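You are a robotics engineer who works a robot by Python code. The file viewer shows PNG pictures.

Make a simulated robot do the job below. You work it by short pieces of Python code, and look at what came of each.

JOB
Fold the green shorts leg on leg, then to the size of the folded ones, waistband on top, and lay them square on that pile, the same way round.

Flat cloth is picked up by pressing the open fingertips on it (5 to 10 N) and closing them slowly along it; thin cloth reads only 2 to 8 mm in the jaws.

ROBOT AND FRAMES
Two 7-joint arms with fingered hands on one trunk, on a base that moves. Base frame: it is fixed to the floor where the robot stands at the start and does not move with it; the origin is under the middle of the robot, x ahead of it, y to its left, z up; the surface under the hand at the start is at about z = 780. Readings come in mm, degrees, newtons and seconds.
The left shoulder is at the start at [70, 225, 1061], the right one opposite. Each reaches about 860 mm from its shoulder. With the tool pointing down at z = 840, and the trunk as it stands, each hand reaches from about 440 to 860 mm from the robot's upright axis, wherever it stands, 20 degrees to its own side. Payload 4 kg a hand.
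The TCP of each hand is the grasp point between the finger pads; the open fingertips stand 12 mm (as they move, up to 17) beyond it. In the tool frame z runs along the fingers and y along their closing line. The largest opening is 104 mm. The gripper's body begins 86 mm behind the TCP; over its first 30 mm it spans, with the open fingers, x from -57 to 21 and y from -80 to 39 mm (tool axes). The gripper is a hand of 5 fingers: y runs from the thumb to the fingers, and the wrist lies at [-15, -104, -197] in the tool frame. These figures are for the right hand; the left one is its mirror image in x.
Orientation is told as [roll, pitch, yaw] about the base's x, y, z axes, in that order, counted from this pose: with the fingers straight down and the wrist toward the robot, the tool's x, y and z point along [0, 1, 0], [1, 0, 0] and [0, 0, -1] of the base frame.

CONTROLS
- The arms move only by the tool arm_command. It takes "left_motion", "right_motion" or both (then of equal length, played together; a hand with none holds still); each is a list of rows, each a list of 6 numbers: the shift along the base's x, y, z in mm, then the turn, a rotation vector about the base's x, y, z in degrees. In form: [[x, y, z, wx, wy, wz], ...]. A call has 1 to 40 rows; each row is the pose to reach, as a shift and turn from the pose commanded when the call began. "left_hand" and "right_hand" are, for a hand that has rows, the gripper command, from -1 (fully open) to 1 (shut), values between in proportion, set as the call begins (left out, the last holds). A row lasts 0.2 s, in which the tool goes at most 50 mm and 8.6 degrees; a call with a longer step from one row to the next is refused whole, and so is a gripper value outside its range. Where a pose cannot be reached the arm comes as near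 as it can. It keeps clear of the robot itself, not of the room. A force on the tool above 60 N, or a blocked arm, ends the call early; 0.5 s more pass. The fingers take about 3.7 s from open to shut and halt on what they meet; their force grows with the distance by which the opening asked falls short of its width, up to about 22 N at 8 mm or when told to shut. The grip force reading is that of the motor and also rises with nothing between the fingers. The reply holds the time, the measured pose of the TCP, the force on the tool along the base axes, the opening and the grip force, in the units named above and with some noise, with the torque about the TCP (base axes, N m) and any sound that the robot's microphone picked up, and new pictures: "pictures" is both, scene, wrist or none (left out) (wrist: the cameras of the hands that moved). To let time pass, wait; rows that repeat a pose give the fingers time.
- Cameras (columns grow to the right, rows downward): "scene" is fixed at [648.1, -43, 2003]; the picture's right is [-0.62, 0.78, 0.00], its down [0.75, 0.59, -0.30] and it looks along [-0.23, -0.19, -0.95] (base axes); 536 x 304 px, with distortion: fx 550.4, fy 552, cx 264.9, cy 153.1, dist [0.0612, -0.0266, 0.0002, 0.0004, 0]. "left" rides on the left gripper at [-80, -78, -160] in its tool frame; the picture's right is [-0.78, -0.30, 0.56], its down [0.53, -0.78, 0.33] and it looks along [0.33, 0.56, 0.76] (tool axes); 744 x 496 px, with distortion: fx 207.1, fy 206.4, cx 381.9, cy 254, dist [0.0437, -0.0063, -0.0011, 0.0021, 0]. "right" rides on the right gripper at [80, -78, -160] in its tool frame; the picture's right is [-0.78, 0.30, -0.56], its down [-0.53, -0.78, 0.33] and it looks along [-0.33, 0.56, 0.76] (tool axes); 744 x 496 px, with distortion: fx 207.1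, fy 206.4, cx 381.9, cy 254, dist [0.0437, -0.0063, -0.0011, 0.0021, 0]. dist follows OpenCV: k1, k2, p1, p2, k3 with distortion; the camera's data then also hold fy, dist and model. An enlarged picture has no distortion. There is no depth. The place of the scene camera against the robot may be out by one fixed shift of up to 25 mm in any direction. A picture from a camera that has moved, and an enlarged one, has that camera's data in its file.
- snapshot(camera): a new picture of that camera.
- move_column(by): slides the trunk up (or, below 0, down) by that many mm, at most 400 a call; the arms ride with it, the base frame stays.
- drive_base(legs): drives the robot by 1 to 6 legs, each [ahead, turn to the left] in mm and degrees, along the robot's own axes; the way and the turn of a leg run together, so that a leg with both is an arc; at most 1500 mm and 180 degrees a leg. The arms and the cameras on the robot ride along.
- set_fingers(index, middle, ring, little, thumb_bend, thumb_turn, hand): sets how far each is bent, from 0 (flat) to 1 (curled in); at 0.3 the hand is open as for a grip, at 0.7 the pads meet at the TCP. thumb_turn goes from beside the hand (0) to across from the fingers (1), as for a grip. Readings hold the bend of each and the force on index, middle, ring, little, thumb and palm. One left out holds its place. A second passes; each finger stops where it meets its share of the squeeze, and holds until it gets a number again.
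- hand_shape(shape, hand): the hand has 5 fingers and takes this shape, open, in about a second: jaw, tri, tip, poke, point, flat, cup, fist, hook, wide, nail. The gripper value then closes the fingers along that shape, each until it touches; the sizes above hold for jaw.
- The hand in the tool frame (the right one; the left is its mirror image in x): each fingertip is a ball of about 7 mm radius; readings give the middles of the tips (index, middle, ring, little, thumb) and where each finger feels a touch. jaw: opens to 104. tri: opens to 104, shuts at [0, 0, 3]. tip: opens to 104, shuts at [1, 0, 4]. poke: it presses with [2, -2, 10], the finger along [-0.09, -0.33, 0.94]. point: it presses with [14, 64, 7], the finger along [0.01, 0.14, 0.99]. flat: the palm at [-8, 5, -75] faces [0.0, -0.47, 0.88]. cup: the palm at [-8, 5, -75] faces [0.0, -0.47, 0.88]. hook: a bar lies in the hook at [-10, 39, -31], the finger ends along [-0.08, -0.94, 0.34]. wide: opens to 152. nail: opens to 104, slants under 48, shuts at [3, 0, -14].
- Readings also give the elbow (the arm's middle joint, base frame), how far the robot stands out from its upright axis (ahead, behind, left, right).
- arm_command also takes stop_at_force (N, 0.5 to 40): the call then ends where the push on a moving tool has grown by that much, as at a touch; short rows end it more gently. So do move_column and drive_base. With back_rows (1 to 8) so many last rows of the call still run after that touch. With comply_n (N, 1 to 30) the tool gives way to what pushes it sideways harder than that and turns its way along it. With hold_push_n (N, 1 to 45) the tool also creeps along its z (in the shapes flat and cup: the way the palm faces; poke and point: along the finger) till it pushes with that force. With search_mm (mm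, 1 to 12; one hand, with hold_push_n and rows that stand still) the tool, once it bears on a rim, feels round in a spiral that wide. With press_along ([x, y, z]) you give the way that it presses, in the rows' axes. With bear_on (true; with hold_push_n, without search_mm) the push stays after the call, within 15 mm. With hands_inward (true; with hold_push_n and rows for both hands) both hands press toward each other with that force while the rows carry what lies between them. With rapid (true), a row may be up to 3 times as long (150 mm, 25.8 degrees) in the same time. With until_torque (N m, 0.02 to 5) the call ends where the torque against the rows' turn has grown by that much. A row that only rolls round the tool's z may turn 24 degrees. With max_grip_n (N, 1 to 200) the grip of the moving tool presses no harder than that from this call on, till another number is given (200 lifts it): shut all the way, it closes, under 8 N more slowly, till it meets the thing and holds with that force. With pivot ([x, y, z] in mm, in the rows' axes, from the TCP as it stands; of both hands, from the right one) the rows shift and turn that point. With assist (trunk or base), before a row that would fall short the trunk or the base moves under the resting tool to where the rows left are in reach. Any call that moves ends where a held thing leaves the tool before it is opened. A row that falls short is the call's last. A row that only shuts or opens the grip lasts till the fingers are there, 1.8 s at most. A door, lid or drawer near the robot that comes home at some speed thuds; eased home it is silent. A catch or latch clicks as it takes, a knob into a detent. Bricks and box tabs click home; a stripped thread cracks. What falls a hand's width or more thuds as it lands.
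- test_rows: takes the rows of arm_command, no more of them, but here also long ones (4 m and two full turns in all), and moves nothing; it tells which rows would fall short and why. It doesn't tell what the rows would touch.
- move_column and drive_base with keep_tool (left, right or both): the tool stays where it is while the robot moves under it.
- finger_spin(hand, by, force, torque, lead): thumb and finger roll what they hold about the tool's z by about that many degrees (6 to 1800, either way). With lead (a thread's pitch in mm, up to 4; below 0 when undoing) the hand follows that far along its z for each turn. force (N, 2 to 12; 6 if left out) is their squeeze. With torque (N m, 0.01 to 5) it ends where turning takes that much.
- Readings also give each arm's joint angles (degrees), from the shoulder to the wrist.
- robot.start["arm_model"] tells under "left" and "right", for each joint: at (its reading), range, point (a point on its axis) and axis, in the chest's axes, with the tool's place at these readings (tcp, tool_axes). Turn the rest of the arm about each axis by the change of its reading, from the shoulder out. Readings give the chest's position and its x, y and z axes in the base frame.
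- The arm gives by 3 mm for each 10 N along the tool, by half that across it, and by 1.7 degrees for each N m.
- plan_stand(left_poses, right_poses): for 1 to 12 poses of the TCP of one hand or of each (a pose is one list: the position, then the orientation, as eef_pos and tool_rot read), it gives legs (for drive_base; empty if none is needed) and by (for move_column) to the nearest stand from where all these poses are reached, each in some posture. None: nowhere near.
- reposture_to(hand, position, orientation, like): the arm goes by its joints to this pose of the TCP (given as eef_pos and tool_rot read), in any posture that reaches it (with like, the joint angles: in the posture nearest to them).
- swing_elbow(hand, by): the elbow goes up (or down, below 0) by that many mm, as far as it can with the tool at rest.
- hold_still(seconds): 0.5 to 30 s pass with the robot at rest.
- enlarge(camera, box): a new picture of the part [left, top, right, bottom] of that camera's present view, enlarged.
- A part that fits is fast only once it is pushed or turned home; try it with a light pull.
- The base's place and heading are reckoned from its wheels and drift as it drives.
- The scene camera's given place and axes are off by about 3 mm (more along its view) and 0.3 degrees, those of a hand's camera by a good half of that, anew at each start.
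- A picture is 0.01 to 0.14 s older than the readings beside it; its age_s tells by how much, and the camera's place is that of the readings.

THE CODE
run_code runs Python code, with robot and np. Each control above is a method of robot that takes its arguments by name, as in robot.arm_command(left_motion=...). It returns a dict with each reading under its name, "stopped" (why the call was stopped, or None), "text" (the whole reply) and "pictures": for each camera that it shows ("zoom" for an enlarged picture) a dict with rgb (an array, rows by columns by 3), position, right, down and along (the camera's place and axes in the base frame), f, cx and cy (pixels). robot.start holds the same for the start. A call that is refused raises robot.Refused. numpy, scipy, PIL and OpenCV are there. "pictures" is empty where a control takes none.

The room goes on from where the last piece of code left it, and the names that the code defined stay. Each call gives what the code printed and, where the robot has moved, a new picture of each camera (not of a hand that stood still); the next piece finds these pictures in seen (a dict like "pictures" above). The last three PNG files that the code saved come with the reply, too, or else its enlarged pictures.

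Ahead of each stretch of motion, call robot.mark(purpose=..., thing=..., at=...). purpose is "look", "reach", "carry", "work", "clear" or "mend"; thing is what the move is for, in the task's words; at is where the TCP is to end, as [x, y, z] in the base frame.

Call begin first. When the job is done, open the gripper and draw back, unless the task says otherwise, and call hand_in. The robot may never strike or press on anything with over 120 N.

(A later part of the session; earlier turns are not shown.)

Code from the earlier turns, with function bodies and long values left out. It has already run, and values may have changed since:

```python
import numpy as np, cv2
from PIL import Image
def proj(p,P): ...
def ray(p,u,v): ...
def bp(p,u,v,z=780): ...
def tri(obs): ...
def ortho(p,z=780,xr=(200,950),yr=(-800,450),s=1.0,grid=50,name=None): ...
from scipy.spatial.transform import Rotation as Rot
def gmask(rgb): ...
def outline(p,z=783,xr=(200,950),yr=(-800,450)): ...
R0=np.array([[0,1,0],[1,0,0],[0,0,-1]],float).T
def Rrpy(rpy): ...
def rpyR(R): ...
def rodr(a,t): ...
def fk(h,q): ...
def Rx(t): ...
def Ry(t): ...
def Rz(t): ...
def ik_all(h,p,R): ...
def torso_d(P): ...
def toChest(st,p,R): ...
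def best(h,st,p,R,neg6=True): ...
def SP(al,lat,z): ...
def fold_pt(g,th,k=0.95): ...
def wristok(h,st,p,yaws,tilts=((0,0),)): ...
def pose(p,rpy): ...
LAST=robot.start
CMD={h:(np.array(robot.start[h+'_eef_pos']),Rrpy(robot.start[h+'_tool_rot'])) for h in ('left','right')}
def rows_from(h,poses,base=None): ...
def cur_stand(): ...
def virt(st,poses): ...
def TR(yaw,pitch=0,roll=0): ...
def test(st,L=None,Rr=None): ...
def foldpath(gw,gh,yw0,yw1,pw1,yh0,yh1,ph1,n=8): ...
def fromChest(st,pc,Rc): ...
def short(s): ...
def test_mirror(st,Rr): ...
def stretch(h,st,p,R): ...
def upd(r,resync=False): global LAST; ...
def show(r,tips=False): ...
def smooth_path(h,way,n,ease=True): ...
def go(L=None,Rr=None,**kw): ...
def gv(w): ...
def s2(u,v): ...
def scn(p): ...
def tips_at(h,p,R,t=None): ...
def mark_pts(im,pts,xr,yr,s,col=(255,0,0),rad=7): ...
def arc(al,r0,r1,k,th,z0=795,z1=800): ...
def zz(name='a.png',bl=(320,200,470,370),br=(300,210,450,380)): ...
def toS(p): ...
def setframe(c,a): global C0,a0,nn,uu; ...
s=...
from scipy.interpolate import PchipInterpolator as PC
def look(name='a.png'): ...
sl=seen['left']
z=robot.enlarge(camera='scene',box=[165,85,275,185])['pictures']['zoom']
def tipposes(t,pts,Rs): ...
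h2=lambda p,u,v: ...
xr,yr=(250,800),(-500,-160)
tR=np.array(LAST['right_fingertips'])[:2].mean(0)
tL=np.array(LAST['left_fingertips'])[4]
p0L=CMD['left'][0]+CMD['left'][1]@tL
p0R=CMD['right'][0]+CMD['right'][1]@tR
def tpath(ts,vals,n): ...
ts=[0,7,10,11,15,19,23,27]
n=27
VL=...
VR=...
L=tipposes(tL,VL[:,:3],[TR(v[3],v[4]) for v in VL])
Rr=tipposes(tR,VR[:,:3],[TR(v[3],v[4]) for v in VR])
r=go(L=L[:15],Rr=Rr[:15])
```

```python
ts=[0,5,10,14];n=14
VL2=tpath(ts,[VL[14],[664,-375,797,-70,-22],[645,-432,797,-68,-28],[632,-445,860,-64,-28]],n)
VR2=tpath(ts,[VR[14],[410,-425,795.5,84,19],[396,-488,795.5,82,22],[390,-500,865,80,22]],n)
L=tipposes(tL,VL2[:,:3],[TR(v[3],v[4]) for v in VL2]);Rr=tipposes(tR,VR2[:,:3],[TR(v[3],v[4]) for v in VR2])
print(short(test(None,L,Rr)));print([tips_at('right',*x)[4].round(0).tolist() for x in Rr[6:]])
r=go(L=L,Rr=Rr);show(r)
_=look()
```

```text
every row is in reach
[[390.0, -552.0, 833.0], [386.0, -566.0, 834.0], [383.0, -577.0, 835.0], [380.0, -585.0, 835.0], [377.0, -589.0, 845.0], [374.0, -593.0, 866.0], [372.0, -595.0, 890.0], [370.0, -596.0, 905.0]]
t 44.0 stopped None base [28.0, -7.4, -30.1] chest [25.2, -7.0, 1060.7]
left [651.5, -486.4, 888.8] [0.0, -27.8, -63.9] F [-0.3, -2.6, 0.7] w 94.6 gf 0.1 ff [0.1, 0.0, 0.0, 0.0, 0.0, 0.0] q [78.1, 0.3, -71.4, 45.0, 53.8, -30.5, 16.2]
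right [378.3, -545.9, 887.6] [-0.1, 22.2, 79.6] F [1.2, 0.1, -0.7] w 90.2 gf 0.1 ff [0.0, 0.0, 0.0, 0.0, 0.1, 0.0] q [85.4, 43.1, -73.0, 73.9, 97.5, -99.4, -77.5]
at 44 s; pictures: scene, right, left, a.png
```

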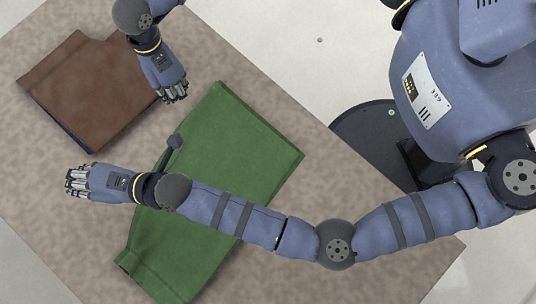

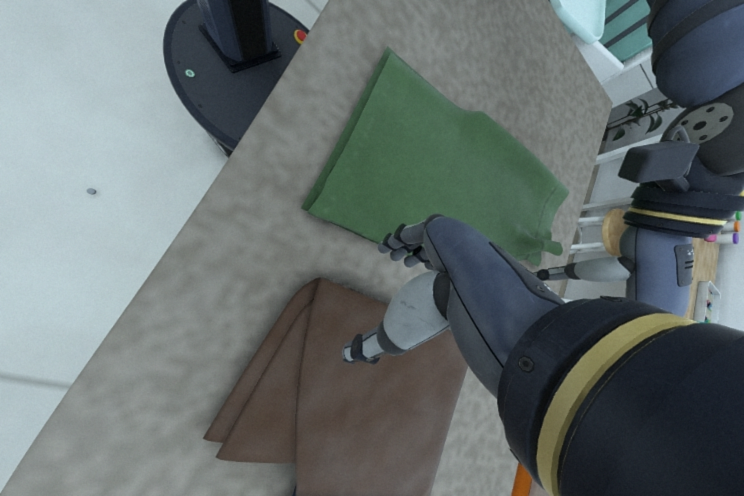

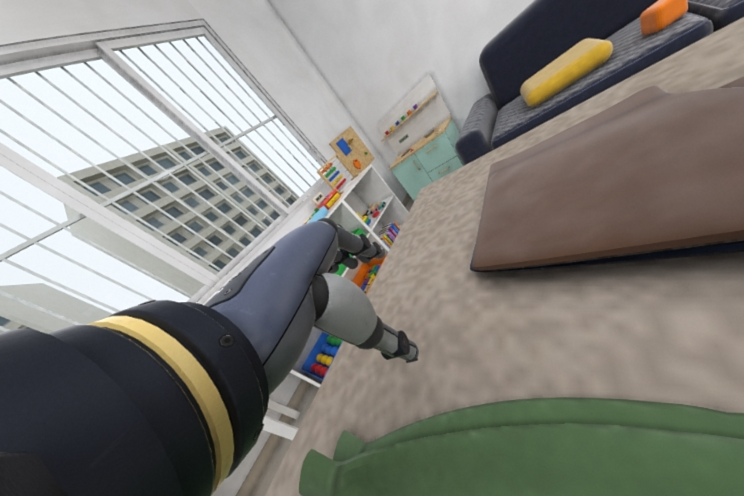

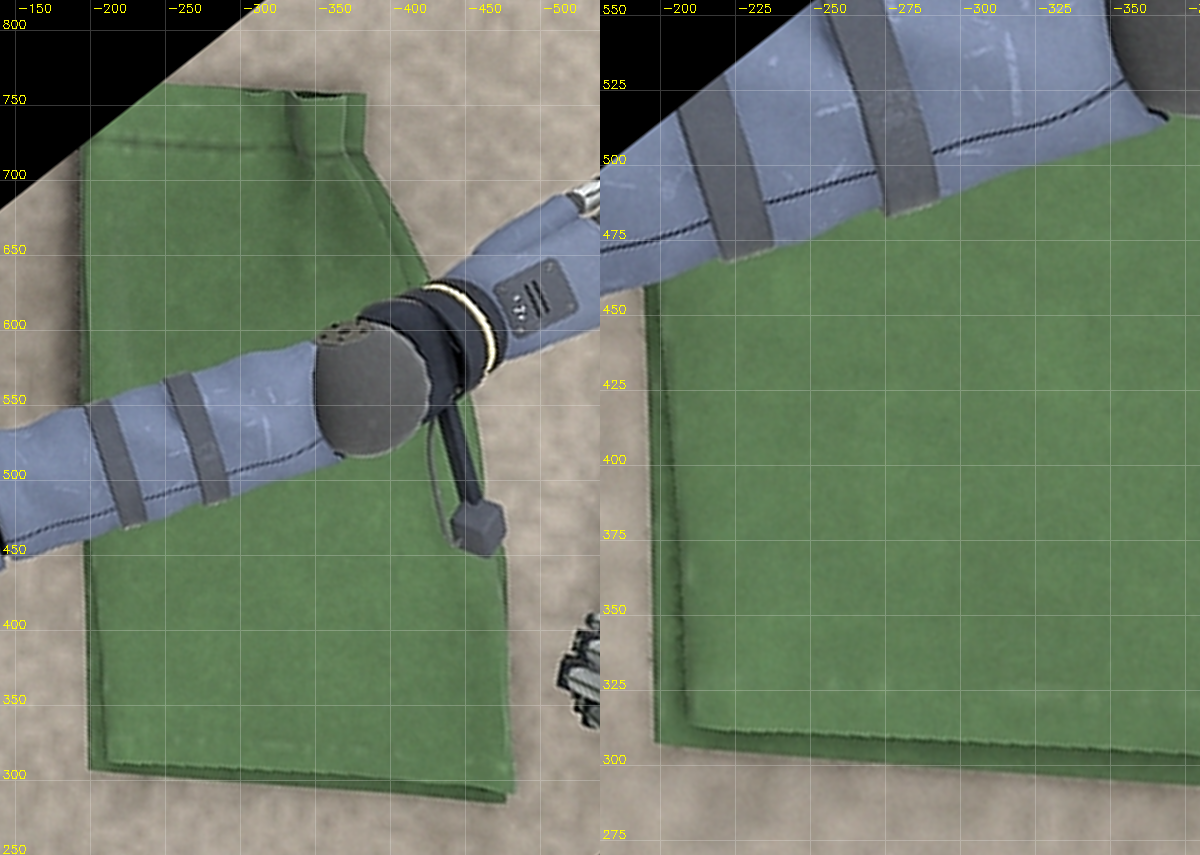

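```python
d=robot.enlarge(camera='scene',box=[100,225,200,304])['pictures']['zoom']
a=robot.enlarge(camera='left',box=[270,390,470,496])['pictures']['zoom'];b=robot.enlarge(camera='right',box=[480,165,590,280])['pictures']['zoom']
Image.fromarray(cv2.resize(d['rgb'],None,fx=2,fy=2,interpolation=cv2.INTER_CUBIC)).save('c.png')
Image.fromarray(np.hstack([a['rgb'],b['rgb']])).save('a.png')
```

```text
at 44 s; pictures: c.png, a.png
```

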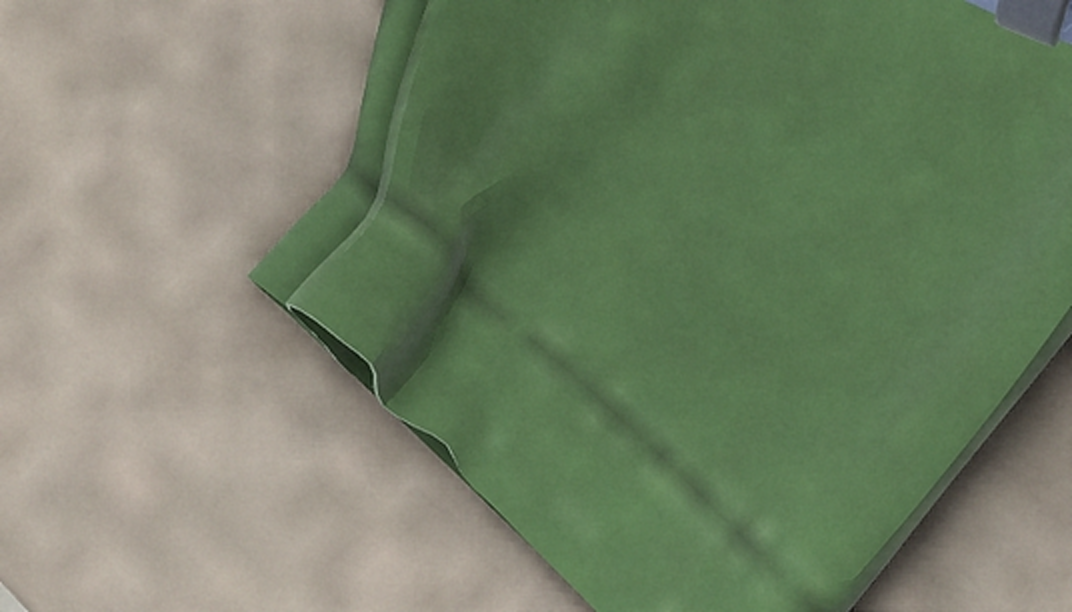

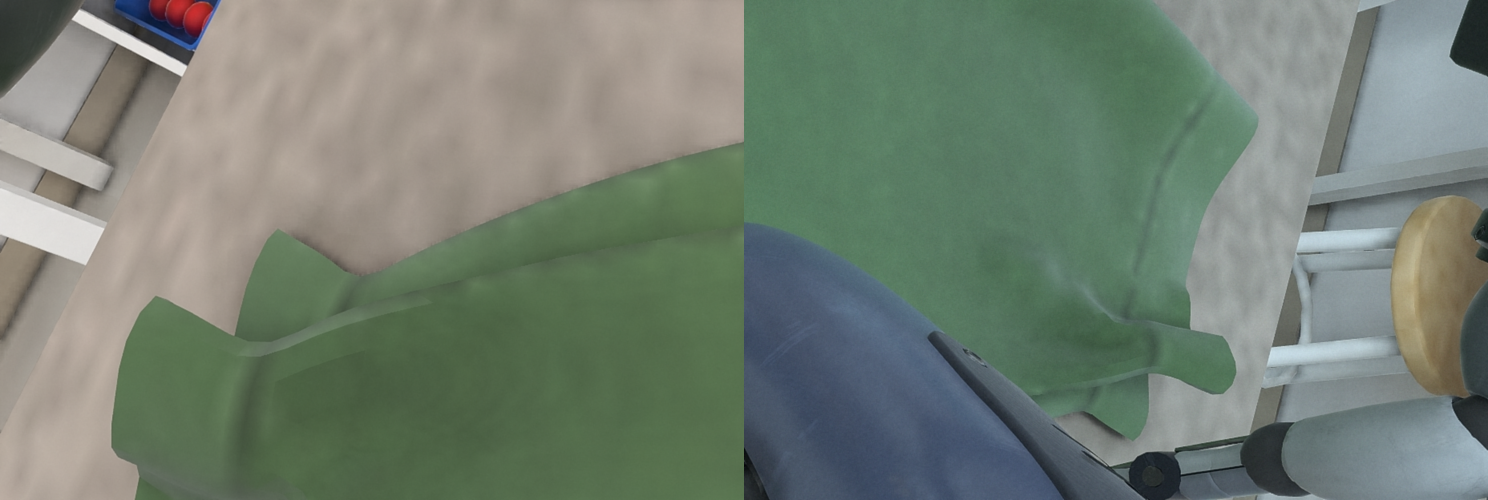

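```python
def pair(mid,yaw,pitch,half=95,toe=5,roll=7):
    Q=Rz(np.radians(yaw));P=Ry(np.radians(pitch));mid=np.array(mid,float)
    l=(mid+Q@np.array([0,half,0]),Q@P@Rx(np.radians(-roll))@Rz(np.radians(-toe))@R0)
    r=(mid+Q@np.array([0,-half,0]),Q@P@Rx(np.radians(roll))@Rz(np.radians(toe))@R0)
    return l,r
l,r_=pair([500,-317,795],-3,0)
print('cams',l[0]+l[1]@[-80,-78,-160],r_[0]+r_[1]@[80,-78,-160])
keys=[([500,-317,795],-3,0),([500,-330,1050],-10,-15),([490,-580,1060],-55,-30),([470,-835,1035],-94,-40),([478,-720,925],-94,-45),([486,-605,832],-94,-45),([491,-545,890],-94,-45)]
res=[]
for hd in (-35,-40,-45,-50,-55,-60,-65):
  for y in range(-400,-99,40):
    for off in (170,200,235,270):
      x=253+0.081*(y-196)-off
      for cz in (1061,1130):
        st=(round(x),y,hd,cz);sc=[];sm=0
        for k in keys:
            l,r_=pair(*k);sc.append((round(float(best('left',st,*l)[0])),round(float(best('right',st,*r_)[0]))))
            sm=max(sm,stretch('left',st,*l),stretch('right',st,*r_))
        res.append((st,min(min(s) for s in sc),round(sm),sc))
for r in sorted([r for r in res if r[2]<625],key=lambda r:-r[1])[:14]: print(r)
```

```text
cams [ 417.64609978 -270.481144    962.69134594] [ 413.23469853 -354.6556942   962.69134594]
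((-27, -360, -40, 1061), -13, 616, [(3, 7), (5, 13), (27, 25), (38, 14), (31, 2), (19, -11), (24, -13)])
((-30, -400, -35, 1061), -16, 612, [(7, 7), (9, 12), (28, 23), (36, 14), (31, 0), (16, -12), (22, -16)])
((-30, -400, -35, 1130), -16, 609, [(12, 7), (3, 11), (25, 20), (37, 11), (39, -1), (27, -10), (29, -16)])
((-27, -360, -45, 1061), -16, 596, [(2, 1), (5, 8), (23, 21), (46, 15), (28, -1), (18, -14), (24, -16)])
((-30, -400, -40, 1130), -17, 591, [(11, 1), (2, 6), (22, 17), (44, 13), (39, -2), (26, -11), (30, -17)])
((5, -400, -40, 1061), -18, 565, [(0, 5), (3, 10), (18, 22), (48, 14), (32, -2), (16, -16), (21, -18)])
((-30, -400, -40, 1061), -18, 592, [(6, 1), (8, 7), (25, 19), (44, 15), (28, -1), (16, -15), (23, -18)])
((5, -400, -35, 1061), -19, 585, [(1, 10), (4, 15), (21, 25), (39, 13), (30, 2), (18, -14), (22, -19)])
((5, -400, -45, 1061), -19, 556, [(0, -1), (4, 5), (15, 19), (54, 15), (32, -4), (17, -18), (24, -19)])
((-27, -360, -50, 1061), -19, 577, [(2, -5), (5, 3), (21, 18), (54, 13), (30, -3), (15, -10), (22, -19)])
((-62, -360, -45, 1061), -20, 623, [(9, -4), (10, 3), (30, 19), (33, 13), (33, -2), (17, -10), (21, -20)])
((-30, -400, -45, 1130), -21, 603, [(11, -5), (2, 1), (19, 14), (53, 11), (35, -2), (24, -12), (31, -21)])
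((-62, -360, -45, 1130), -21, 620, [(14, -5), (4, 3), (27, 18), (34, 13), (40, 2), (26, -11), (29, -21)])
((5, -400, -50, 1061), -21, 566, [(1, -6), (5, 1), (13, 15), (56, 12), (30, -5), (18, -16), (30, -21)])
at 44 s; pictures: none, as the robot has not moved
```

```python
def sc_keys(st,keys):
    sc=[];sm=0
    for m,yw,pl,pr in keys:
        l=pair(m,yw,pl)[0];r_=pair(m,yw,pr)[1]
        sc.append((round(float(best('left',st,*l)[0])),round(float(best('right',st,*r_)[0]))))
        sm=max(sm,stretch('left',st,*l),stretch('right',st,*r_))
    return sc,sm
for pe in (-40,-25,-10):
  keys=[([500,-317,795],-3,0,0),([500,-330,1050],-10,-15,-15),([490,-580,1060],-55,-35,-30),([470,-825,1030],-94,-55,-35),([478,-720,925],-94,-45,pe),([486,-605,832],-94,-40,pe),([491,-545,870],-94,-40,pe)]
  res=[]
  for hd in (-35,-40,-45,-50,-55,-60,-65,-70):
    for y in range(-380,-99,30):
      for off in (150,175,200,235):
        x=253+0.081*(y-196)-off
        for cz in (1061,1130):
          st=(round(x),y,hd,cz);sc,sm=sc_keys(st,keys)
          res.append((st,min(min(s) for s in sc),round(sm),sc))
  print(pe)
  for r in sorted([r for r in res if r[2]<632],key=lambda r:-r[1])[:7]: print(r)
```

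```text
-40
((-26, -350, -35, 1061), -11, 624, [(4, 15), (6, 19), (28, 28), (28, 16), (33, 8), (21, -6), (27, -11)])
((-24, -320, -40, 1061), -11, 622, [(1, 13), (3, 19), (26, 30), (32, 17), (35, 8), (20, -5), (26, -11)])
((-29, -380, -35, 1130), -14, 611, [(11, 10), (2, 14), (24, 22), (33, 14), (40, 4), (33, -8), (35, -14)])
((-29, -380, -40, 1130), -14, 591, [(10, 4), (1, 9), (20, 20), (39, 15), (40, 2), (30, -10), (34, -14)])
((-26, -350, -40, 1061), -14, 604, [(3, 8), (5, 14), (24, 26), (38, 17), (32, 6), (21, -8), (25, -14)])
((-26, -350, -45, 1061), -14, 584, [(2, 2), (4, 9), (21, 23), (43, 19), (28, 3), (22, -11), (23, -14)])
((-29, -380, -35, 1061), -15, 607, [(6, 10), (8, 15), (27, 25), (34, 14), (33, 4), (20, -8), (26, -15)])
-25
((-24, -320, -40, 1061), -3, 622, [(1, 13), (3, 19), (26, 30), (32, 17), (35, 16), (20, 3), (26, -3)])
((-26, -350, -35, 1061), -4, 624, [(4, 15), (6, 19), (28, 28), (28, 16), (33, 18), (21, 4), (27, -4)])
((-29, -380, -35, 1061), -7, 607, [(6, 10), (8, 15), (27, 25), (34, 14), (33, 14), (20, -1), (26, -7)])
((-29, -380, -35, 1130), -7, 611, [(11, 10), (2, 14), (24, 22), (33, 14), (40, 13), (33, -2), (35, -7)])
((-26, -350, -40, 1061), -7, 604, [(3, 8), (5, 14), (24, 26), (38, 17), (32, 13), (21, 1), (25, -7)])
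((-29, -380, -40, 1061), -10, 587, [(5, 4), (7, 10), (23, 22), (42, 17), (29, 11), (21, -4), (24, -10)])
((-29, -380, -40, 1130), -11, 591, [(10, 4), (1, 9), (20, 20), (39, 15), (40, 9), (30, -4), (34, -11)])
-10
((-26, -350, -35, 1061), 4, 624, [(4, 15), (6, 19), (28, 28), (28, 16), (33, 24), (21, 12), (27, 6)])
((-26, -350, -40, 1061), 2, 604, [(3, 8), (5, 14), (24, 26), (38, 17), (32, 22), (21, 8), (25, 2)])
((-29, -380, -35, 1061), 1, 607, [(6, 10), (8, 15), (27, 25), (34, 14), (33, 23), (20, 9), (26, 1)])
((-29, -380, -35, 1130), 1, 611, [(11, 10), (2, 14), (24, 22), (33, 14), (40, 21), (33, 9), (35, 1)])
((-24, -320, -40, 1061), 1, 622, [(1, 13), (3, 19), (26, 30), (32, 17), (35, 24), (20, 12), (26, 5)])
((-29, -380, -40, 1130), -2, 591, [(10, 4), (1, 9), (20, 20), (39, 15), (40, 18), (30, 5), (34, -2)])
((-26, -350, -45, 1061), -2, 584, [(2, 2), (4, 9), (21, 23), (43, 19), (28, 19), (22, 5), (23, -2)])
at 44 s; pictures: none, as the robot has not moved
```

```python
for pe in (-40,-25,-10):
  keys=[([470,-825,1030],-94,-55,-35),([478,-720,925],-94,-45,pe),([486,-605,832],-94,-40,pe),([490,-555,880],-94,-40,pe)]
  res=[]
  for hd in (-20,-25,-30,-35,-40,-45,-50,-55,-60,-65,-70,-75,-80):
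    for y in range(-500,-49,25):
      for off in (150,175,200,235,270):
        x=253+0.081*(y-196)-off
        for cz in (1000,1061,1130):
          st=(round(x),y,hd,cz)
          if stretch('left',st,*pair(keys[0][0],-94,-55)[0])>628: continue
          sc,sm=sc_keys(st,keys)
          res.append((st,min(min(s) for s in sc),round(sm),sc))
  print(pe)
  for r in sorted([r for r in res if r[2]<628],key=lambda r:-r[1])[:8]: print(r)
```

```text
-40
((79, -100, -70, 1130), 8, 620, [(35, 19), (65, 19), (62, 12), (49, 8)])
((77, -125, -70, 1130), 7, 600, [(47, 20), (71, 18), (58, 11), (46, 7)])
((81, -75, -75, 1061), 6, 626, [(36, 6), (62, 13), (55, 9), (44, 6)])
((81, -75, -75, 1130), 6, 623, [(33, 7), (64, 12), (63, 8), (49, 6)])
((71, -200, -50, 1000), 4, 615, [(33, 26), (35, 17), (47, 6), (35, 4)])
((75, -150, -60, 1000), 4, 615, [(38, 32), (53, 21), (48, 7), (42, 4)])
((75, -150, -65, 1130), 4, 598, [(44, 28), (71, 19), (58, 8), (46, 4)])
((50, -150, -65, 1130), 4, 612, [(40, 23), (43, 18), (35, 10), (42, 4)])
-25
((67, -250, -40, 1000), 12, 617, [(26, 16), (35, 17), (24, 13), (30, 12)])
((69, -225, -45, 1000), 12, 616, [(29, 21), (35, 21), (24, 14), (33, 12)])
((73, -175, -55, 1000), 12, 615, [(36, 28), (47, 25), (48, 15), (43, 12)])
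((75, -150, -60, 1000), 12, 615, [(38, 32), (53, 27), (48, 15), (42, 12)])
((71, -200, -50, 1000), 11, 615, [(33, 26), (35, 23), (47, 16), (35, 11)])
((73, -175, -55, 1061), 11, 612, [(37, 27), (58, 25), (52, 14), (45, 11)])
((77, -125, -65, 1000), 11, 616, [(37, 27), (52, 25), (49, 14), (40, 11)])
((69, -225, -45, 1061), 10, 613, [(29, 21), (40, 18), (28, 14), (36, 10)])
-10
((69, -225, -45, 1000), 21, 616, [(29, 21), (35, 27), (24, 24), (33, 22)])
((71, -200, -50, 1000), 20, 615, [(33, 26), (35, 28), (47, 24), (35, 20)])
((73, -175, -55, 1000), 20, 615, [(36, 28), (47, 29), (48, 24), (43, 20)])
((67, -250, -45, 1000), 19, 597, [(35, 20), (33, 25), (24, 22), (32, 19)])
((71, -200, -50, 1061), 19, 612, [(33, 23), (39, 28), (50, 23), (46, 19)])
((75, -150, -60, 1000), 19, 615, [(38, 32), (53, 31), (48, 23), (42, 19)])
((69, -225, -45, 1061), 18, 613, [(29, 21), (40, 24), (28, 20), (36, 18)])
((71, -200, -50, 1130), 18, 617, [(32, 21), (43, 27), (35, 23), (42, 18)])
at 44 s; pictures: none, as the robot has not moved
```

```python
sr=seen['right']
for u,v in [(201,32),(233,74),(279,55),(238,62),(265,52),(212,36)]:
    P=bp(sr,u,v,250);print(toChest(cur_stand(),P,np.eye(3))[0].round(0))
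# chest underside seen by scene camera: ray heights at the chest's front plane
for u,v in [(389,80),(400,120),(435,152),(470,160)]:
    print([toChest(cur_stand(),bp(scn(seen['scene']),u,v,z),np.eye(3))[0].round(0).tolist() for z in (850,950,1060)])
upd(LAST,True)
MID=np.array([498,-323,0.])
gl,gr=pair(MID+[0,0,850],-3,-1)
L=smooth_path('left',[(np.array([590,-300,900.]),TR(-35,-12,-3)),gl],12)
Rr=smooth_path('right',[(np.array([420,-520,885.]),TR(42,10,3)),gr],12)
print(short(test(None,L,Rr)))
def bodypts(h,p,R):
    s=1 if h=='right' else -1
    return p+np.array([[0,0,0],[0,55,0],[0,-55,0],[-20*s,0,-90],[-15*s,-60,-140],[-15*s,-104,-197],[80*s,-78,-160]])@R.T
print([round(float(np.linalg.norm(bodypts('left',*l)[:,None]-bodypts('right',*r)[None],axis=2).min())) for l,r in zip(L,Rr)])
print(tips_at('left',*gl).round(0),tips_at('right',*gr).round(0))
for st in [(75,-125,-70,1130),(65,-135,-68,1130),(70,-150,-62,1100),(60,-170,-60,1061)]:
    keys=[([430,-700,1060],-65,-30,-20),([470,-825,1030],-94,-55,-35),([478,-720,925],-94,-45,-35),([486,-605,832],-94,-40,-35),([490,-555,880],-94,-40,-35)]
    LL=[pair(m,y,a)[0] for m,y,a,b in keys];RR=[pair(m,y,b)[1] for m,y,a,b in keys]
    print(st,sc_keys(st,keys),short(test(st,[L[5],gl]+LL,[Rr[5],gr]+RR) if 0 else test(st,LL,RR)))
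```

```text
[-177.  -94. -811.]
[ -55.  -92. -811.]
[ -63.   81. -811.]
[ -80.  -55. -811.]
[ -83.   44. -811.]
[-161.  -74. -811.]
[[106.0, -103.0, -211.0], [146.0, -69.0, -111.0], [190.0, -31.0, -1.0]]
[[125.0, -6.0, -211.0], [163.0, 20.0, -111.0], [205.0, 48.0, -1.0]]
[[87.0, 89.0, -211.0], [128.0, 107.0, -111.0], [174.0, 126.0, -1.0]]
[[25.0, 133.0, -211.0], [72.0, 147.0, -111.0], [124.0, 162.0, -1.0]]
every row is in reach
[176, 187, 201, 216, 223, 220, 215, 188, 158, 129, 103, 84]
[[ 550. -242.  846.]
 [ 556. -226.  846.]
 [ 560. -208.  848.]
 [ 560. -192.  863.]
 [ 451. -221.  846.]] [[ 545. -409.  847.]
 [ 545. -426.  846.]
 [ 546. -444.  849.]
 [ 547. -461.  863.]
 [ 440. -419.  845.]]
(75, -125, -70, 1130) ([(34, 40), (46, 20), (70, 18), (58, 11), (46, 7)], np.float64(600.9364062491699)) every row is in reach
(65, -135, -68, 1130) ([(34, 41), (44, 21), (47, 19), (34, 11), (48, 5)], np.float64(605.0783075680138)) every row is in reach
(70, -150, -62, 1100) ([(37, 46), (42, 30), (60, 21), (58, 7), (46, 3)], np.float64(609.1821946588453)) every row is in reach
(60, -170, -60, 1061) ([(38, 46), (43, 30), (59, 20), (55, 7), (44, 1)], np.float64(604.0440497643401)) every row is in reach
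at 44 s; pictures: scene
```

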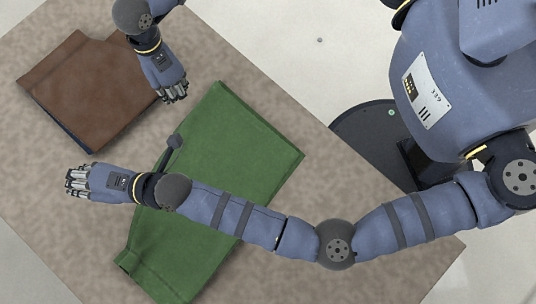

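```python
robot.mark(purpose='reach',thing='green shorts, both ends of the cross fold',at=[float(v) for v in gr[0]])
r=go(L=L,Rr=Rr,left_hand=gv(80),right_hand=gv(80));show(r,True)
sl=robot.snapshot(camera='left')['pictures']['left'];sr=robot.snapshot(camera='right')['pictures']['right']
xr,yr=(250,820),(-520,-150);s=1.5
T=np.vstack([tips_at('left',*gl),tips_at('right',*gr)]);print(T.round(1))
z=robot.enlarge(camera='scene',box=[95,55,325,304])['pictures']['zoom']
Image.fromarray(np.hstack([mark_pts(ortho(p,z=788,xr=xr,yr=yr,s=s),T,xr,yr,s) for p in (sl,sr,scn(z))])).save('a.png')
```

```text
Traceback (most recent call last):
  File "code43", line 3, in <module>
    r=go(L=L,Rr=Rr,left_hand=gv(80),right_hand=gv(80));show(r,True)
  File "code15", line 30, in go
    r=robot.arm_command(**a,**kw);upd(r)
Refused: row 6 steps farther than a row can; nothing moved
at 44 s; pictures: scene
```

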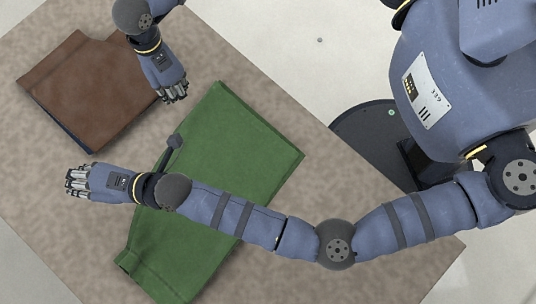

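```python
def steps(h,X):
    X=[CMD[h]]+list(X)
    return round(max(np.linalg.norm(b[0]-a[0]) for a,b in zip(X,X[1:])),1),round(max(np.degrees(Rot.from_matrix(b[1]@a[1].T).magnitude()) for a,b in zip(X,X[1:])),1)
L=smooth_path('left',[(np.array([590,-300,900.]),TR(-35,-12,-3)),gl],14)
Rr=smooth_path('right',[(np.array([420,-520,885.]),TR(42,10,3)),gr],14)
print(steps('left',L),steps('right',Rr))
r=go(L=L,Rr=Rr,left_hand=gv(80),right_hand=gv(80));show(r,True)
sl=robot.snapshot(camera='left')['pictures']['left'];sr=robot.snapshot(camera='right')['pictures']['right']
xr,yr=(250,820),(-520,-150);s=1.5
T=np.vstack([tips_at('left',*gl),tips_at('right',*gr)]);print(T.round(1))
z=robot.enlarge(camera='scene',box=[95,55,325,304])['pictures']['zoom']
Image.fromarray(np.hstack([mark_pts(ortho(p,z=788,xr=xr,yr=yr,s=s),T,xr,yr,s) for p in (sl,sr,scn(z))])).save('a.png')
```

```text
(np.float64(30.1), np.float64(5.7)) (np.float64(22.0), np.float64(7.5))
t 47.3 stopped None base [28.0, -7.4, -30.1] chest [25.3, -7.0, 1060.6]
left [503.0, -227.6, 849.4] [-7.0, -1.8, -7.9] F [0.4, -1.9, 2.3] w 78.7 gf 0.1 ff [0.1, 0.0, 0.1, 0.1, 0.0, 0.1] q [66.5, 22.6, -68.2, 113.8, 32.4, -109.6, 94.4]
    tips [[-6.2, 46.1, 4.4], [11.2, 46.6, 3.8], [27.8, 48.4, -0.3], [41.8, 49.2, -14.5], [-0.3, -47.8, 2.9]]
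right [493.4, -417.0, 850.3] [6.9, -1.5, 2.3] F [-1.6, 0.7, 0.6] w 82.4 gf 0.0 ff [0.1, 0.1, 0.0, 0.0, 0.0, 0.0] q [77.0, 41.9, -74.8, 93.0, 74.7, -58.2, 20.4]
    tips [[6.6, 47.3, 3.6], [-11.1, 46.8, 4.4], [-28.4, 48.4, -0.1], [-43.1, 48.8, -14.7], [-0.2, -47.9, 2.7]]
[[ 547.8 -241.1  847.7]
 [ 550.7 -224.   846.2]
 [ 554.8 -207.5  848.3]
 [ 557.4 -192.1  860.8]
 [ 455.6 -222.2  845.8]
 [ 540.1 -409.3  848.5]
 [ 540.3 -426.7  845.6]
 [ 542.4 -444.4  848.1]
 [ 543.  -460.7  860.8]
 [ 445.2 -419.4  846. ]]
at 47 s; pictures: scene, right, left, a.png
```

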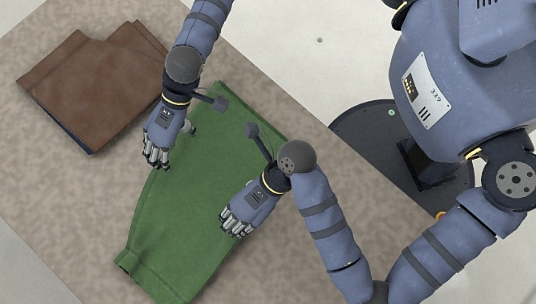

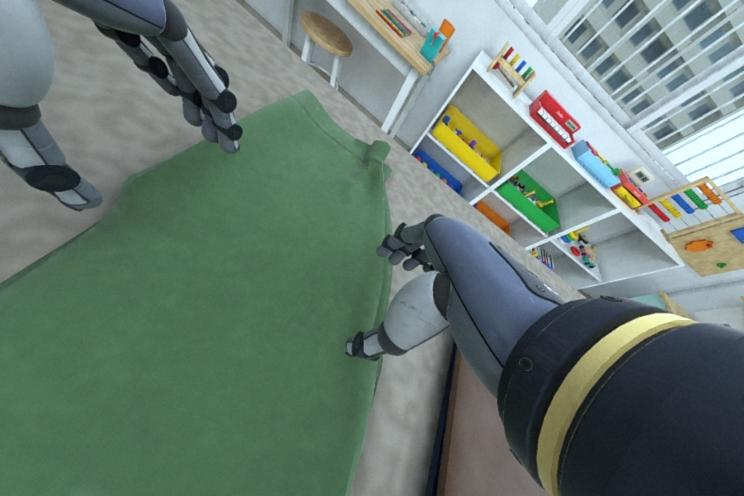

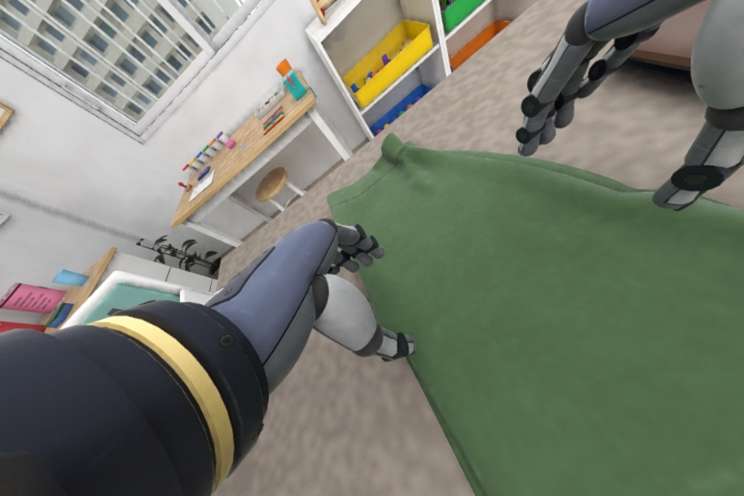

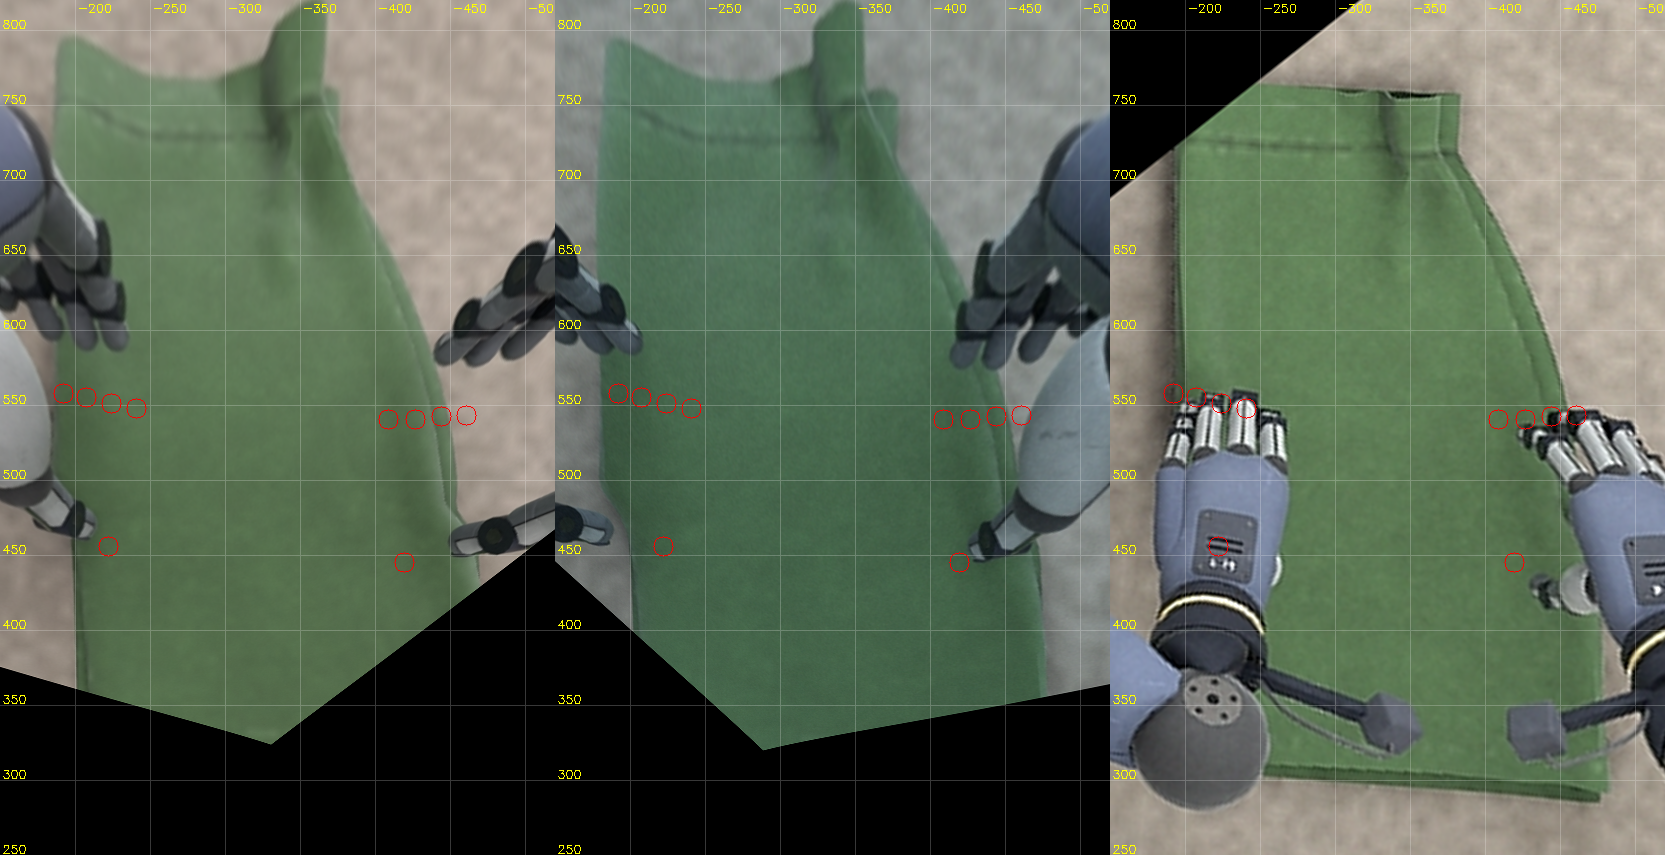

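```python
gl2=(np.array([503,-228,802.]),gl[1]);gr2=(np.array([493.5,-411,802.]),gr[1])
L=smooth_path('left',[gl2],4);Rr=smooth_path('right',[gr2],4)
print(short(test(None,L+[(gl2[0]-[0,0,10],gl[1])],Rr+[(gr2[0]-[0,0,10],gr[1])])))
robot.mark(purpose='reach',thing='green shorts, both ends of the cross fold',at=[493.5,-411,796])
r=go(L=L,Rr=Rr)
r=go(L=[CMD['left']]*8,Rr=[CMD['right']]*8,hold_push_n=8);show(r,True)
_=zz(bl=(320,200,470,390),br=(300,200,450,390))
```

```text
every row is in reach
t 50.4 stopped None base [28.0, -7.4, -30.1] chest [24.2, -5.9, 1060.6]
left [503.4, -228.0, 795.6] [-7.1, -1.8, -7.9] F [0.3, -0.1, 7.6] w 78.8 gf 0.1 ff [0.0, 0.1, 0.0, 0.1, 0.0, 0.1] q [61.0, 23.5, -71.8, 111.9, 26.5, -104.0, 95.4]
    tips [[-6.2, 46.1, 4.4], [11.2, 46.6, 3.8], [27.8, 48.4, -0.3], [41.8, 49.2, -14.5], [-0.3, -47.8, 2.9]]
right [494.1, -409.0, 795.1] [6.8, -1.6, 2.4] F [0.4, 1.3, 7.4] w 74.5 gf 0.6 ff [0.0, 0.1, 0.0, 0.1, 0.0, 0.0] q [71.4, 40.8, -76.3, 92.1, 69.6, -53.1, 21.1]
    tips [[6.8, 43.8, 4.1], [-11.1, 43.7, 3.9], [-28.1, 38.9, 0.2], [-42.1, 36.5, -12.0], [0.4, -45.1, 2.9]]
at 50 s; pictures: scene, right, left, a.png
```

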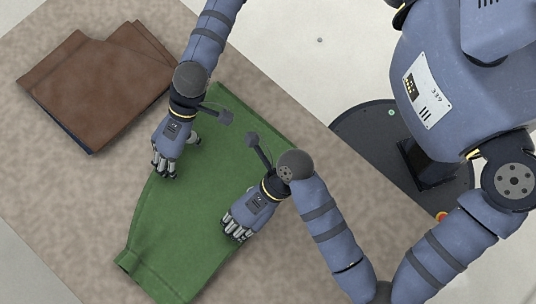

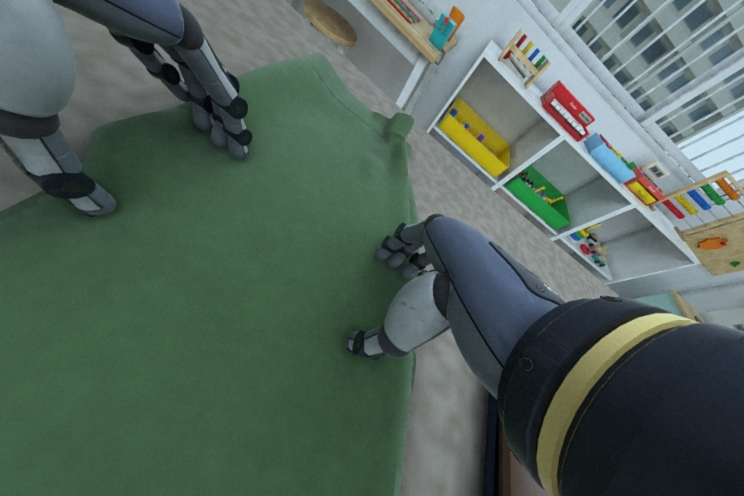

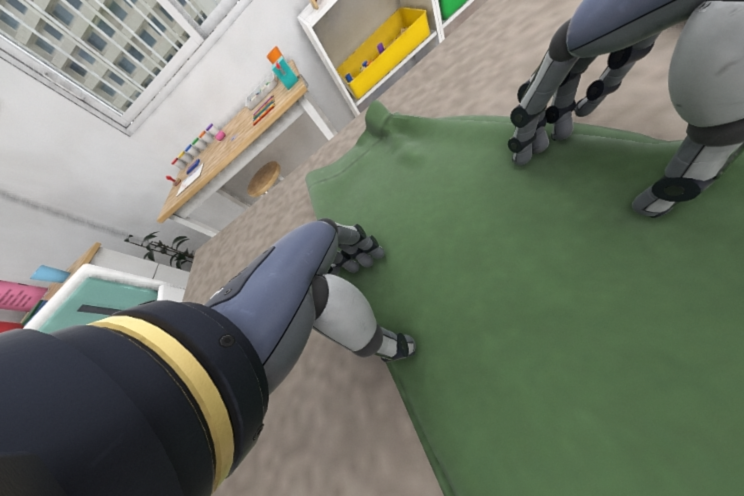

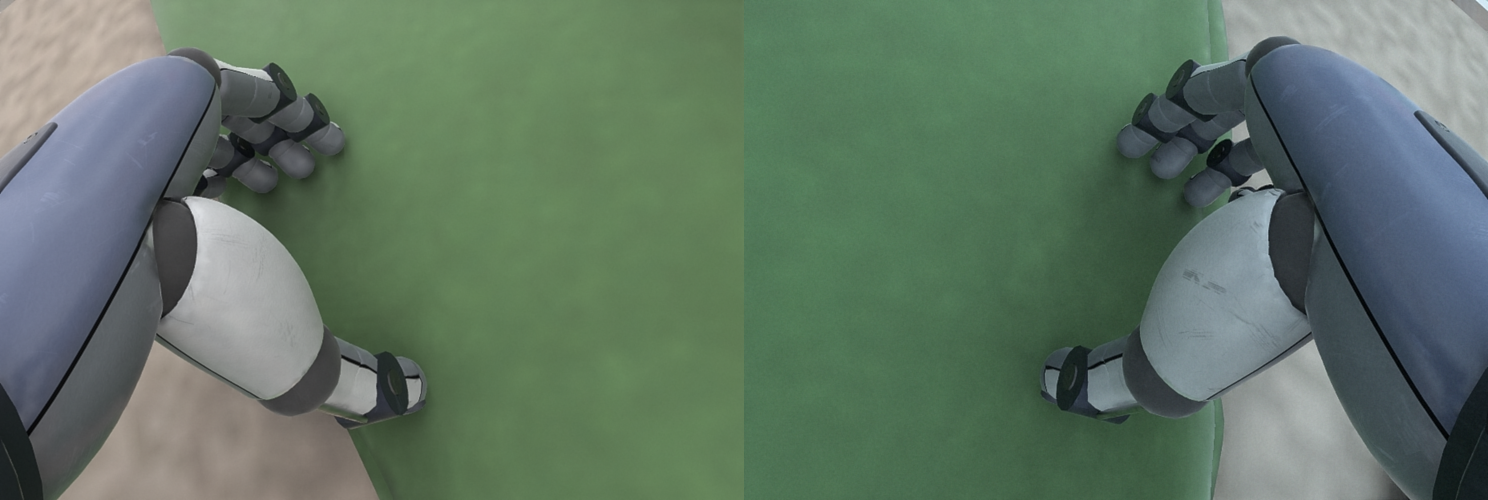

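```python
robot.mark(purpose='work',thing='green shorts, pinch the cross fold',at=[494,-409,795])
r=go(L=[CMD['left']]*16,Rr=[CMD['right']]*16,left_hand=1,right_hand=1,hold_push_n=8);show(r,True)
_=zz('b.png',bl=(320,220,470,390),br=(300,220,450,390))
_=look()
```

```text
t 57.8 stopped None base [28.0, -7.4, -30.1] chest [23.9, -5.9, 1060.6]
left [503.2, -229.3, 797.0] [-7.3, -2.0, -8.0] F [1.2, -3.7, 8.1] w 0.0 gf 22.1 ff [0.0, 0.0, 0.0, 0.0, 0.1, 0.1] q [61.0, 23.4, -71.7, 112.0, 26.2, -103.9, 95.3]
    tips [[-6.2, 1.7, 3.2], [11.8, 2.4, 3.0], [28.4, -0.2, 1.3], [43.2, 0.6, -12.3], [-1.1, -16.0, 2.3]]
right [495.7, -407.4, 795.2] [7.1, -2.4, 2.0] F [-0.1, 2.6, 9.5] w 11.4 gf 21.8 ff [0.0, 0.0, 0.0, 0.0, 0.0, 0.1] q [70.8, 40.9, -76.0, 92.4, 68.9, -52.3, 21.8]
    tips [[5.4, 14.1, 4.2], [-11.5, 11.9, 4.1], [-27.6, 9.6, -0.3], [-42.8, 9.2, -12.1], [2.6, -3.4, -1.6]]
at 58 s; pictures: scene, right, left, b.png, a.png
```

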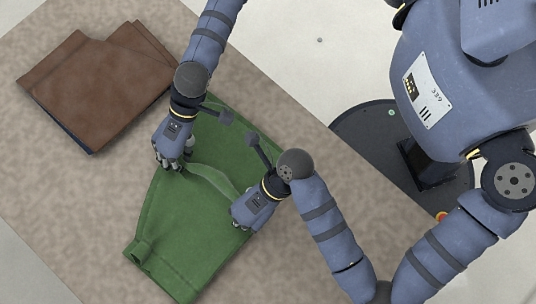

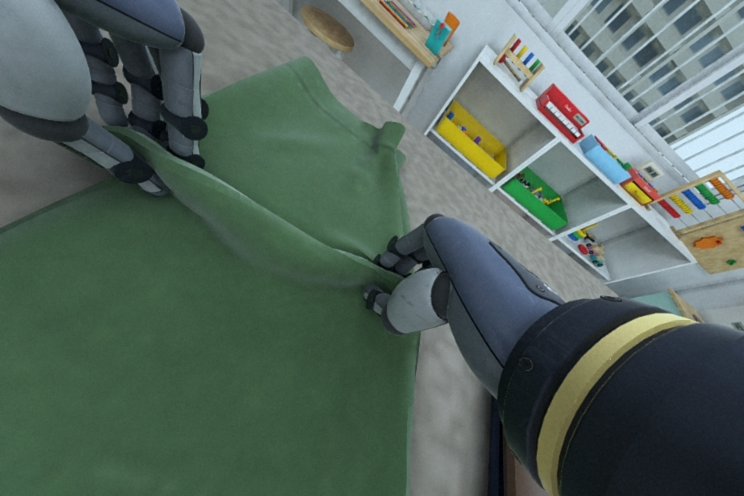

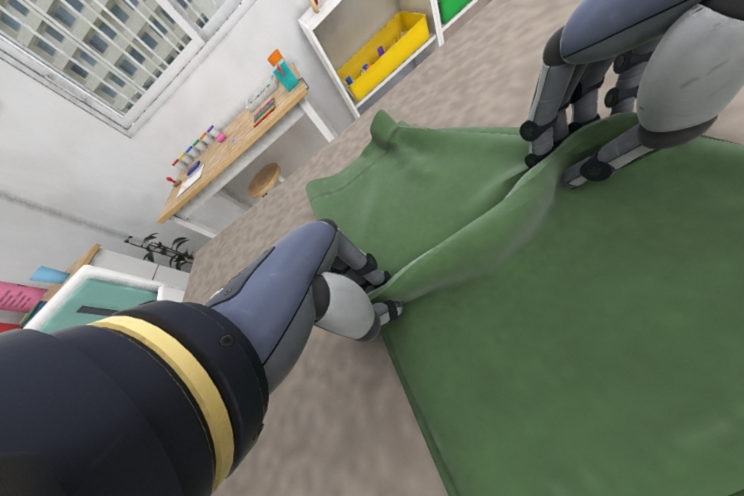

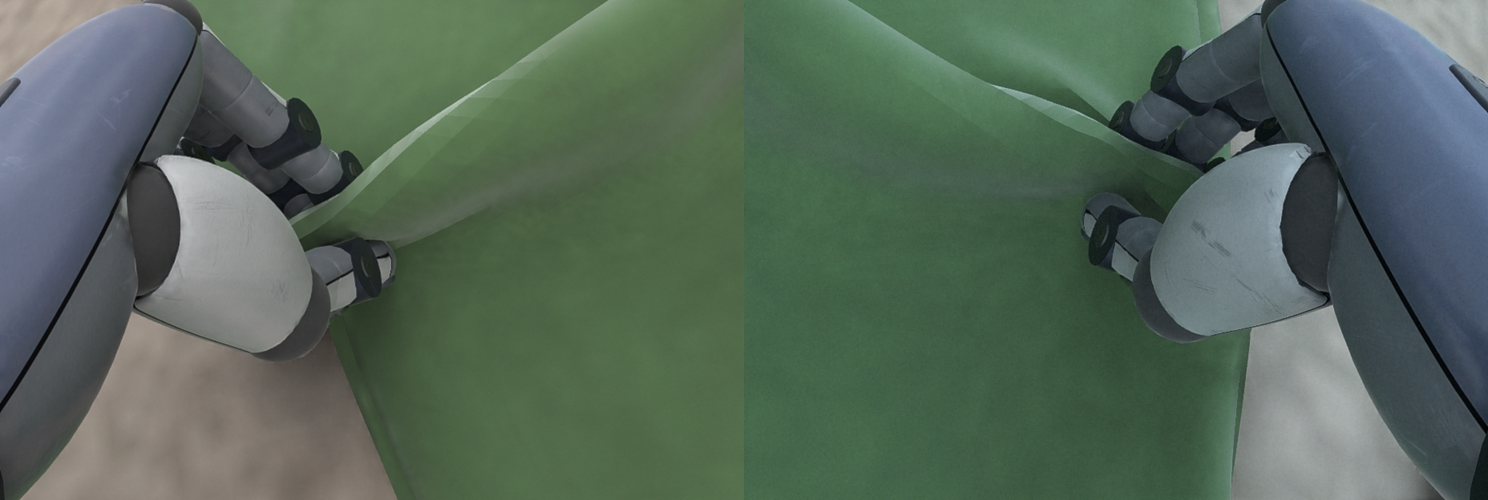

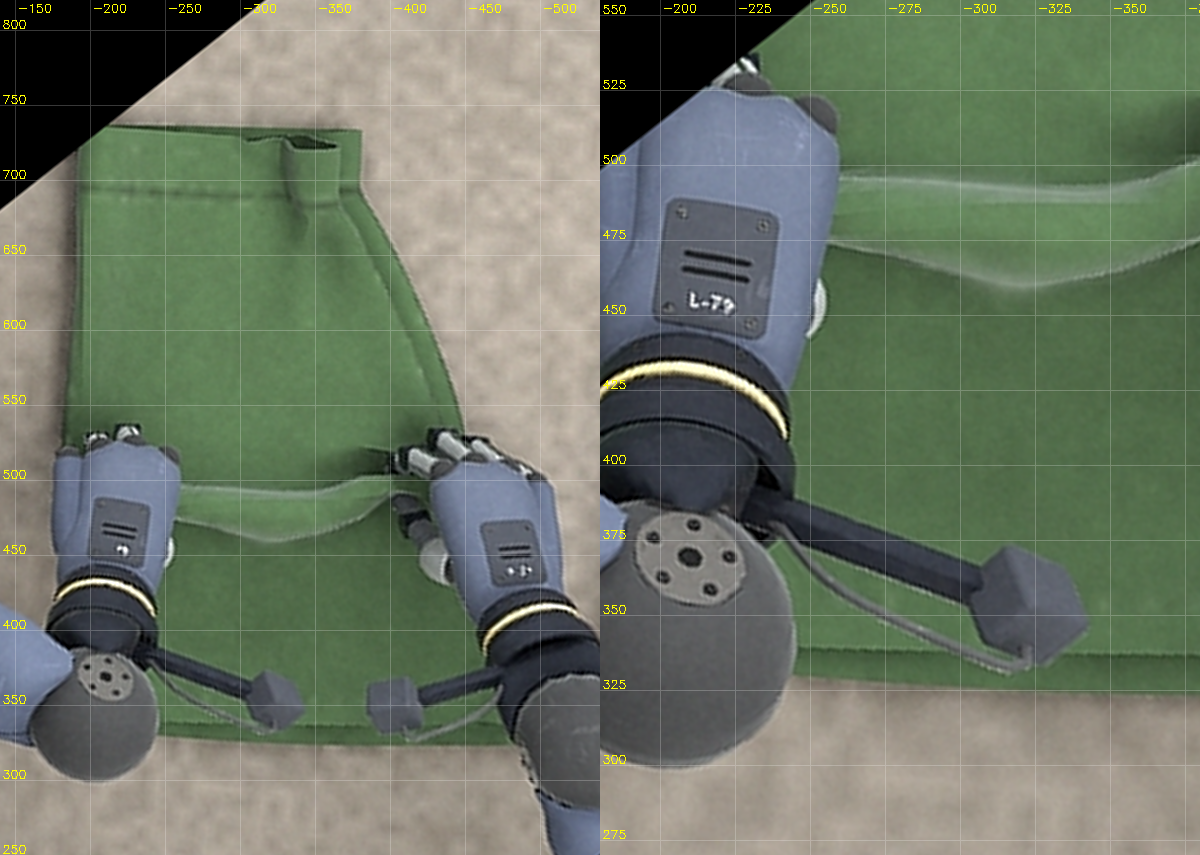

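```python
upd(LAST,True)
G0={h:(CMD[h][0].copy(),CMD[h][1].copy()) for h in CMD}
OFF={'left':np.array([0,-7,3.]),'right':np.array([0,5,3.])}
PIN={h:G0[h][0]+G0[h][1]@OFF[h] for h in G0};M0=(PIN['left']+PIN['right'])/2;print(PIN,M0)
def pair2(mid,dyaw,pl,pr=None,spread=0,tw=(0,0)):
    "mid: middle between the pinches; dyaw from the grasp; pitch about the pinch line"
    o=[];Q=Rz(np.radians(dyaw))
    for h,pt,t in (('left',pl,tw[0]),('right',pl if pr is None else pr,tw[1])):
        d=PIN[h]-M0;d[2]=0;d=d*(1+spread/2/np.linalg.norm(d))
        R=Rz(np.radians(dyaw-3+t))@Ry(np.radians(pt))@Rz(np.radians(3))@G0[h][1]
        o.append((np.array(mid,float)+Q@d-R@OFF[h],R))
    return o
n=11
V=tpath([0,3,11],[np.r_[M0,0],np.r_[M0+[0,0,45],-2],np.r_[M0[:2]+[8,-5],1030,-20]],n)
PP=[pair2(v[:3],0,v[3],spread=3*min(1,i/4)) for i,v in enumerate(V)]
L=[p[0] for p in PP];Rr=[p[1] for p in PP];print(steps('left',L),steps('right',Rr),short(test(None,L,Rr)))
robot.mark(purpose='work',thing='green shorts, fold across by lifting at the fold line',at=[float(v) for v in Rr[-1][0]])
r=go(L=L,Rr=Rr);show(r,True)
z=robot.enlarge(camera='scene',box=[110,80,330,290])['pictures']['zoom']
Image.fromarray(cv2.resize(z['rgb'],None,fx=2,fy=2,interpolation=cv2.INTER_CUBIC)).save('a.png')
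```

```text
{'left': array([ 496.32213349, -228.71831894,  793.7818329 ]), 'right': array([ 500.80421777, -406.85072634,  792.43499379])} [ 498.56317563 -317.78452264  793.10841334]
(np.float64(29.8), np.float64(2.8)) (np.float64(29.2), np.float64(2.8)) every row is in reach
t 60.4 stopped None base [28.0, -7.4, -30.1] chest [25.5, -7.0, 1060.9]
left [509.9, -232.4, 1031.0] [-5.0, -21.4, -8.3] F [0.1, -2.0, -1.0] w 0.0 gf 21.8 ff [0.0, 0.1, 0.0, 0.0, 0.1, 0.0] q [112.4, 21.3, -91.2, 114.9, 55.5, -105.8, 108.4]
    tips [[-6.2, 1.7, 3.2], [9.9, 3.2, 4.4], [28.4, -0.2, 1.3], [43.2, 0.6, -12.3], [-1.1, -16.0, 2.3]]
right [501.7, -415.2, 1022.7] [5.5, -21.3, 2.6] F [-1.3, 2.1, -2.2] w 8.6 gf 21.8 ff [0.1, 0.0, 0.0, 0.1, 0.1, 0.0] q [85.3, 46.9, -64.7, 101.4, 74.4, -55.7, 24.2]
    tips [[6.9, 14.1, 3.7], [-11.5, 11.9, 4.1], [-27.7, 7.3, -0.6], [-42.2, 8.3, -12.1], [3.1, -4.2, 0.4]]
at 60 s; pictures: scene, right, left, a.png
```

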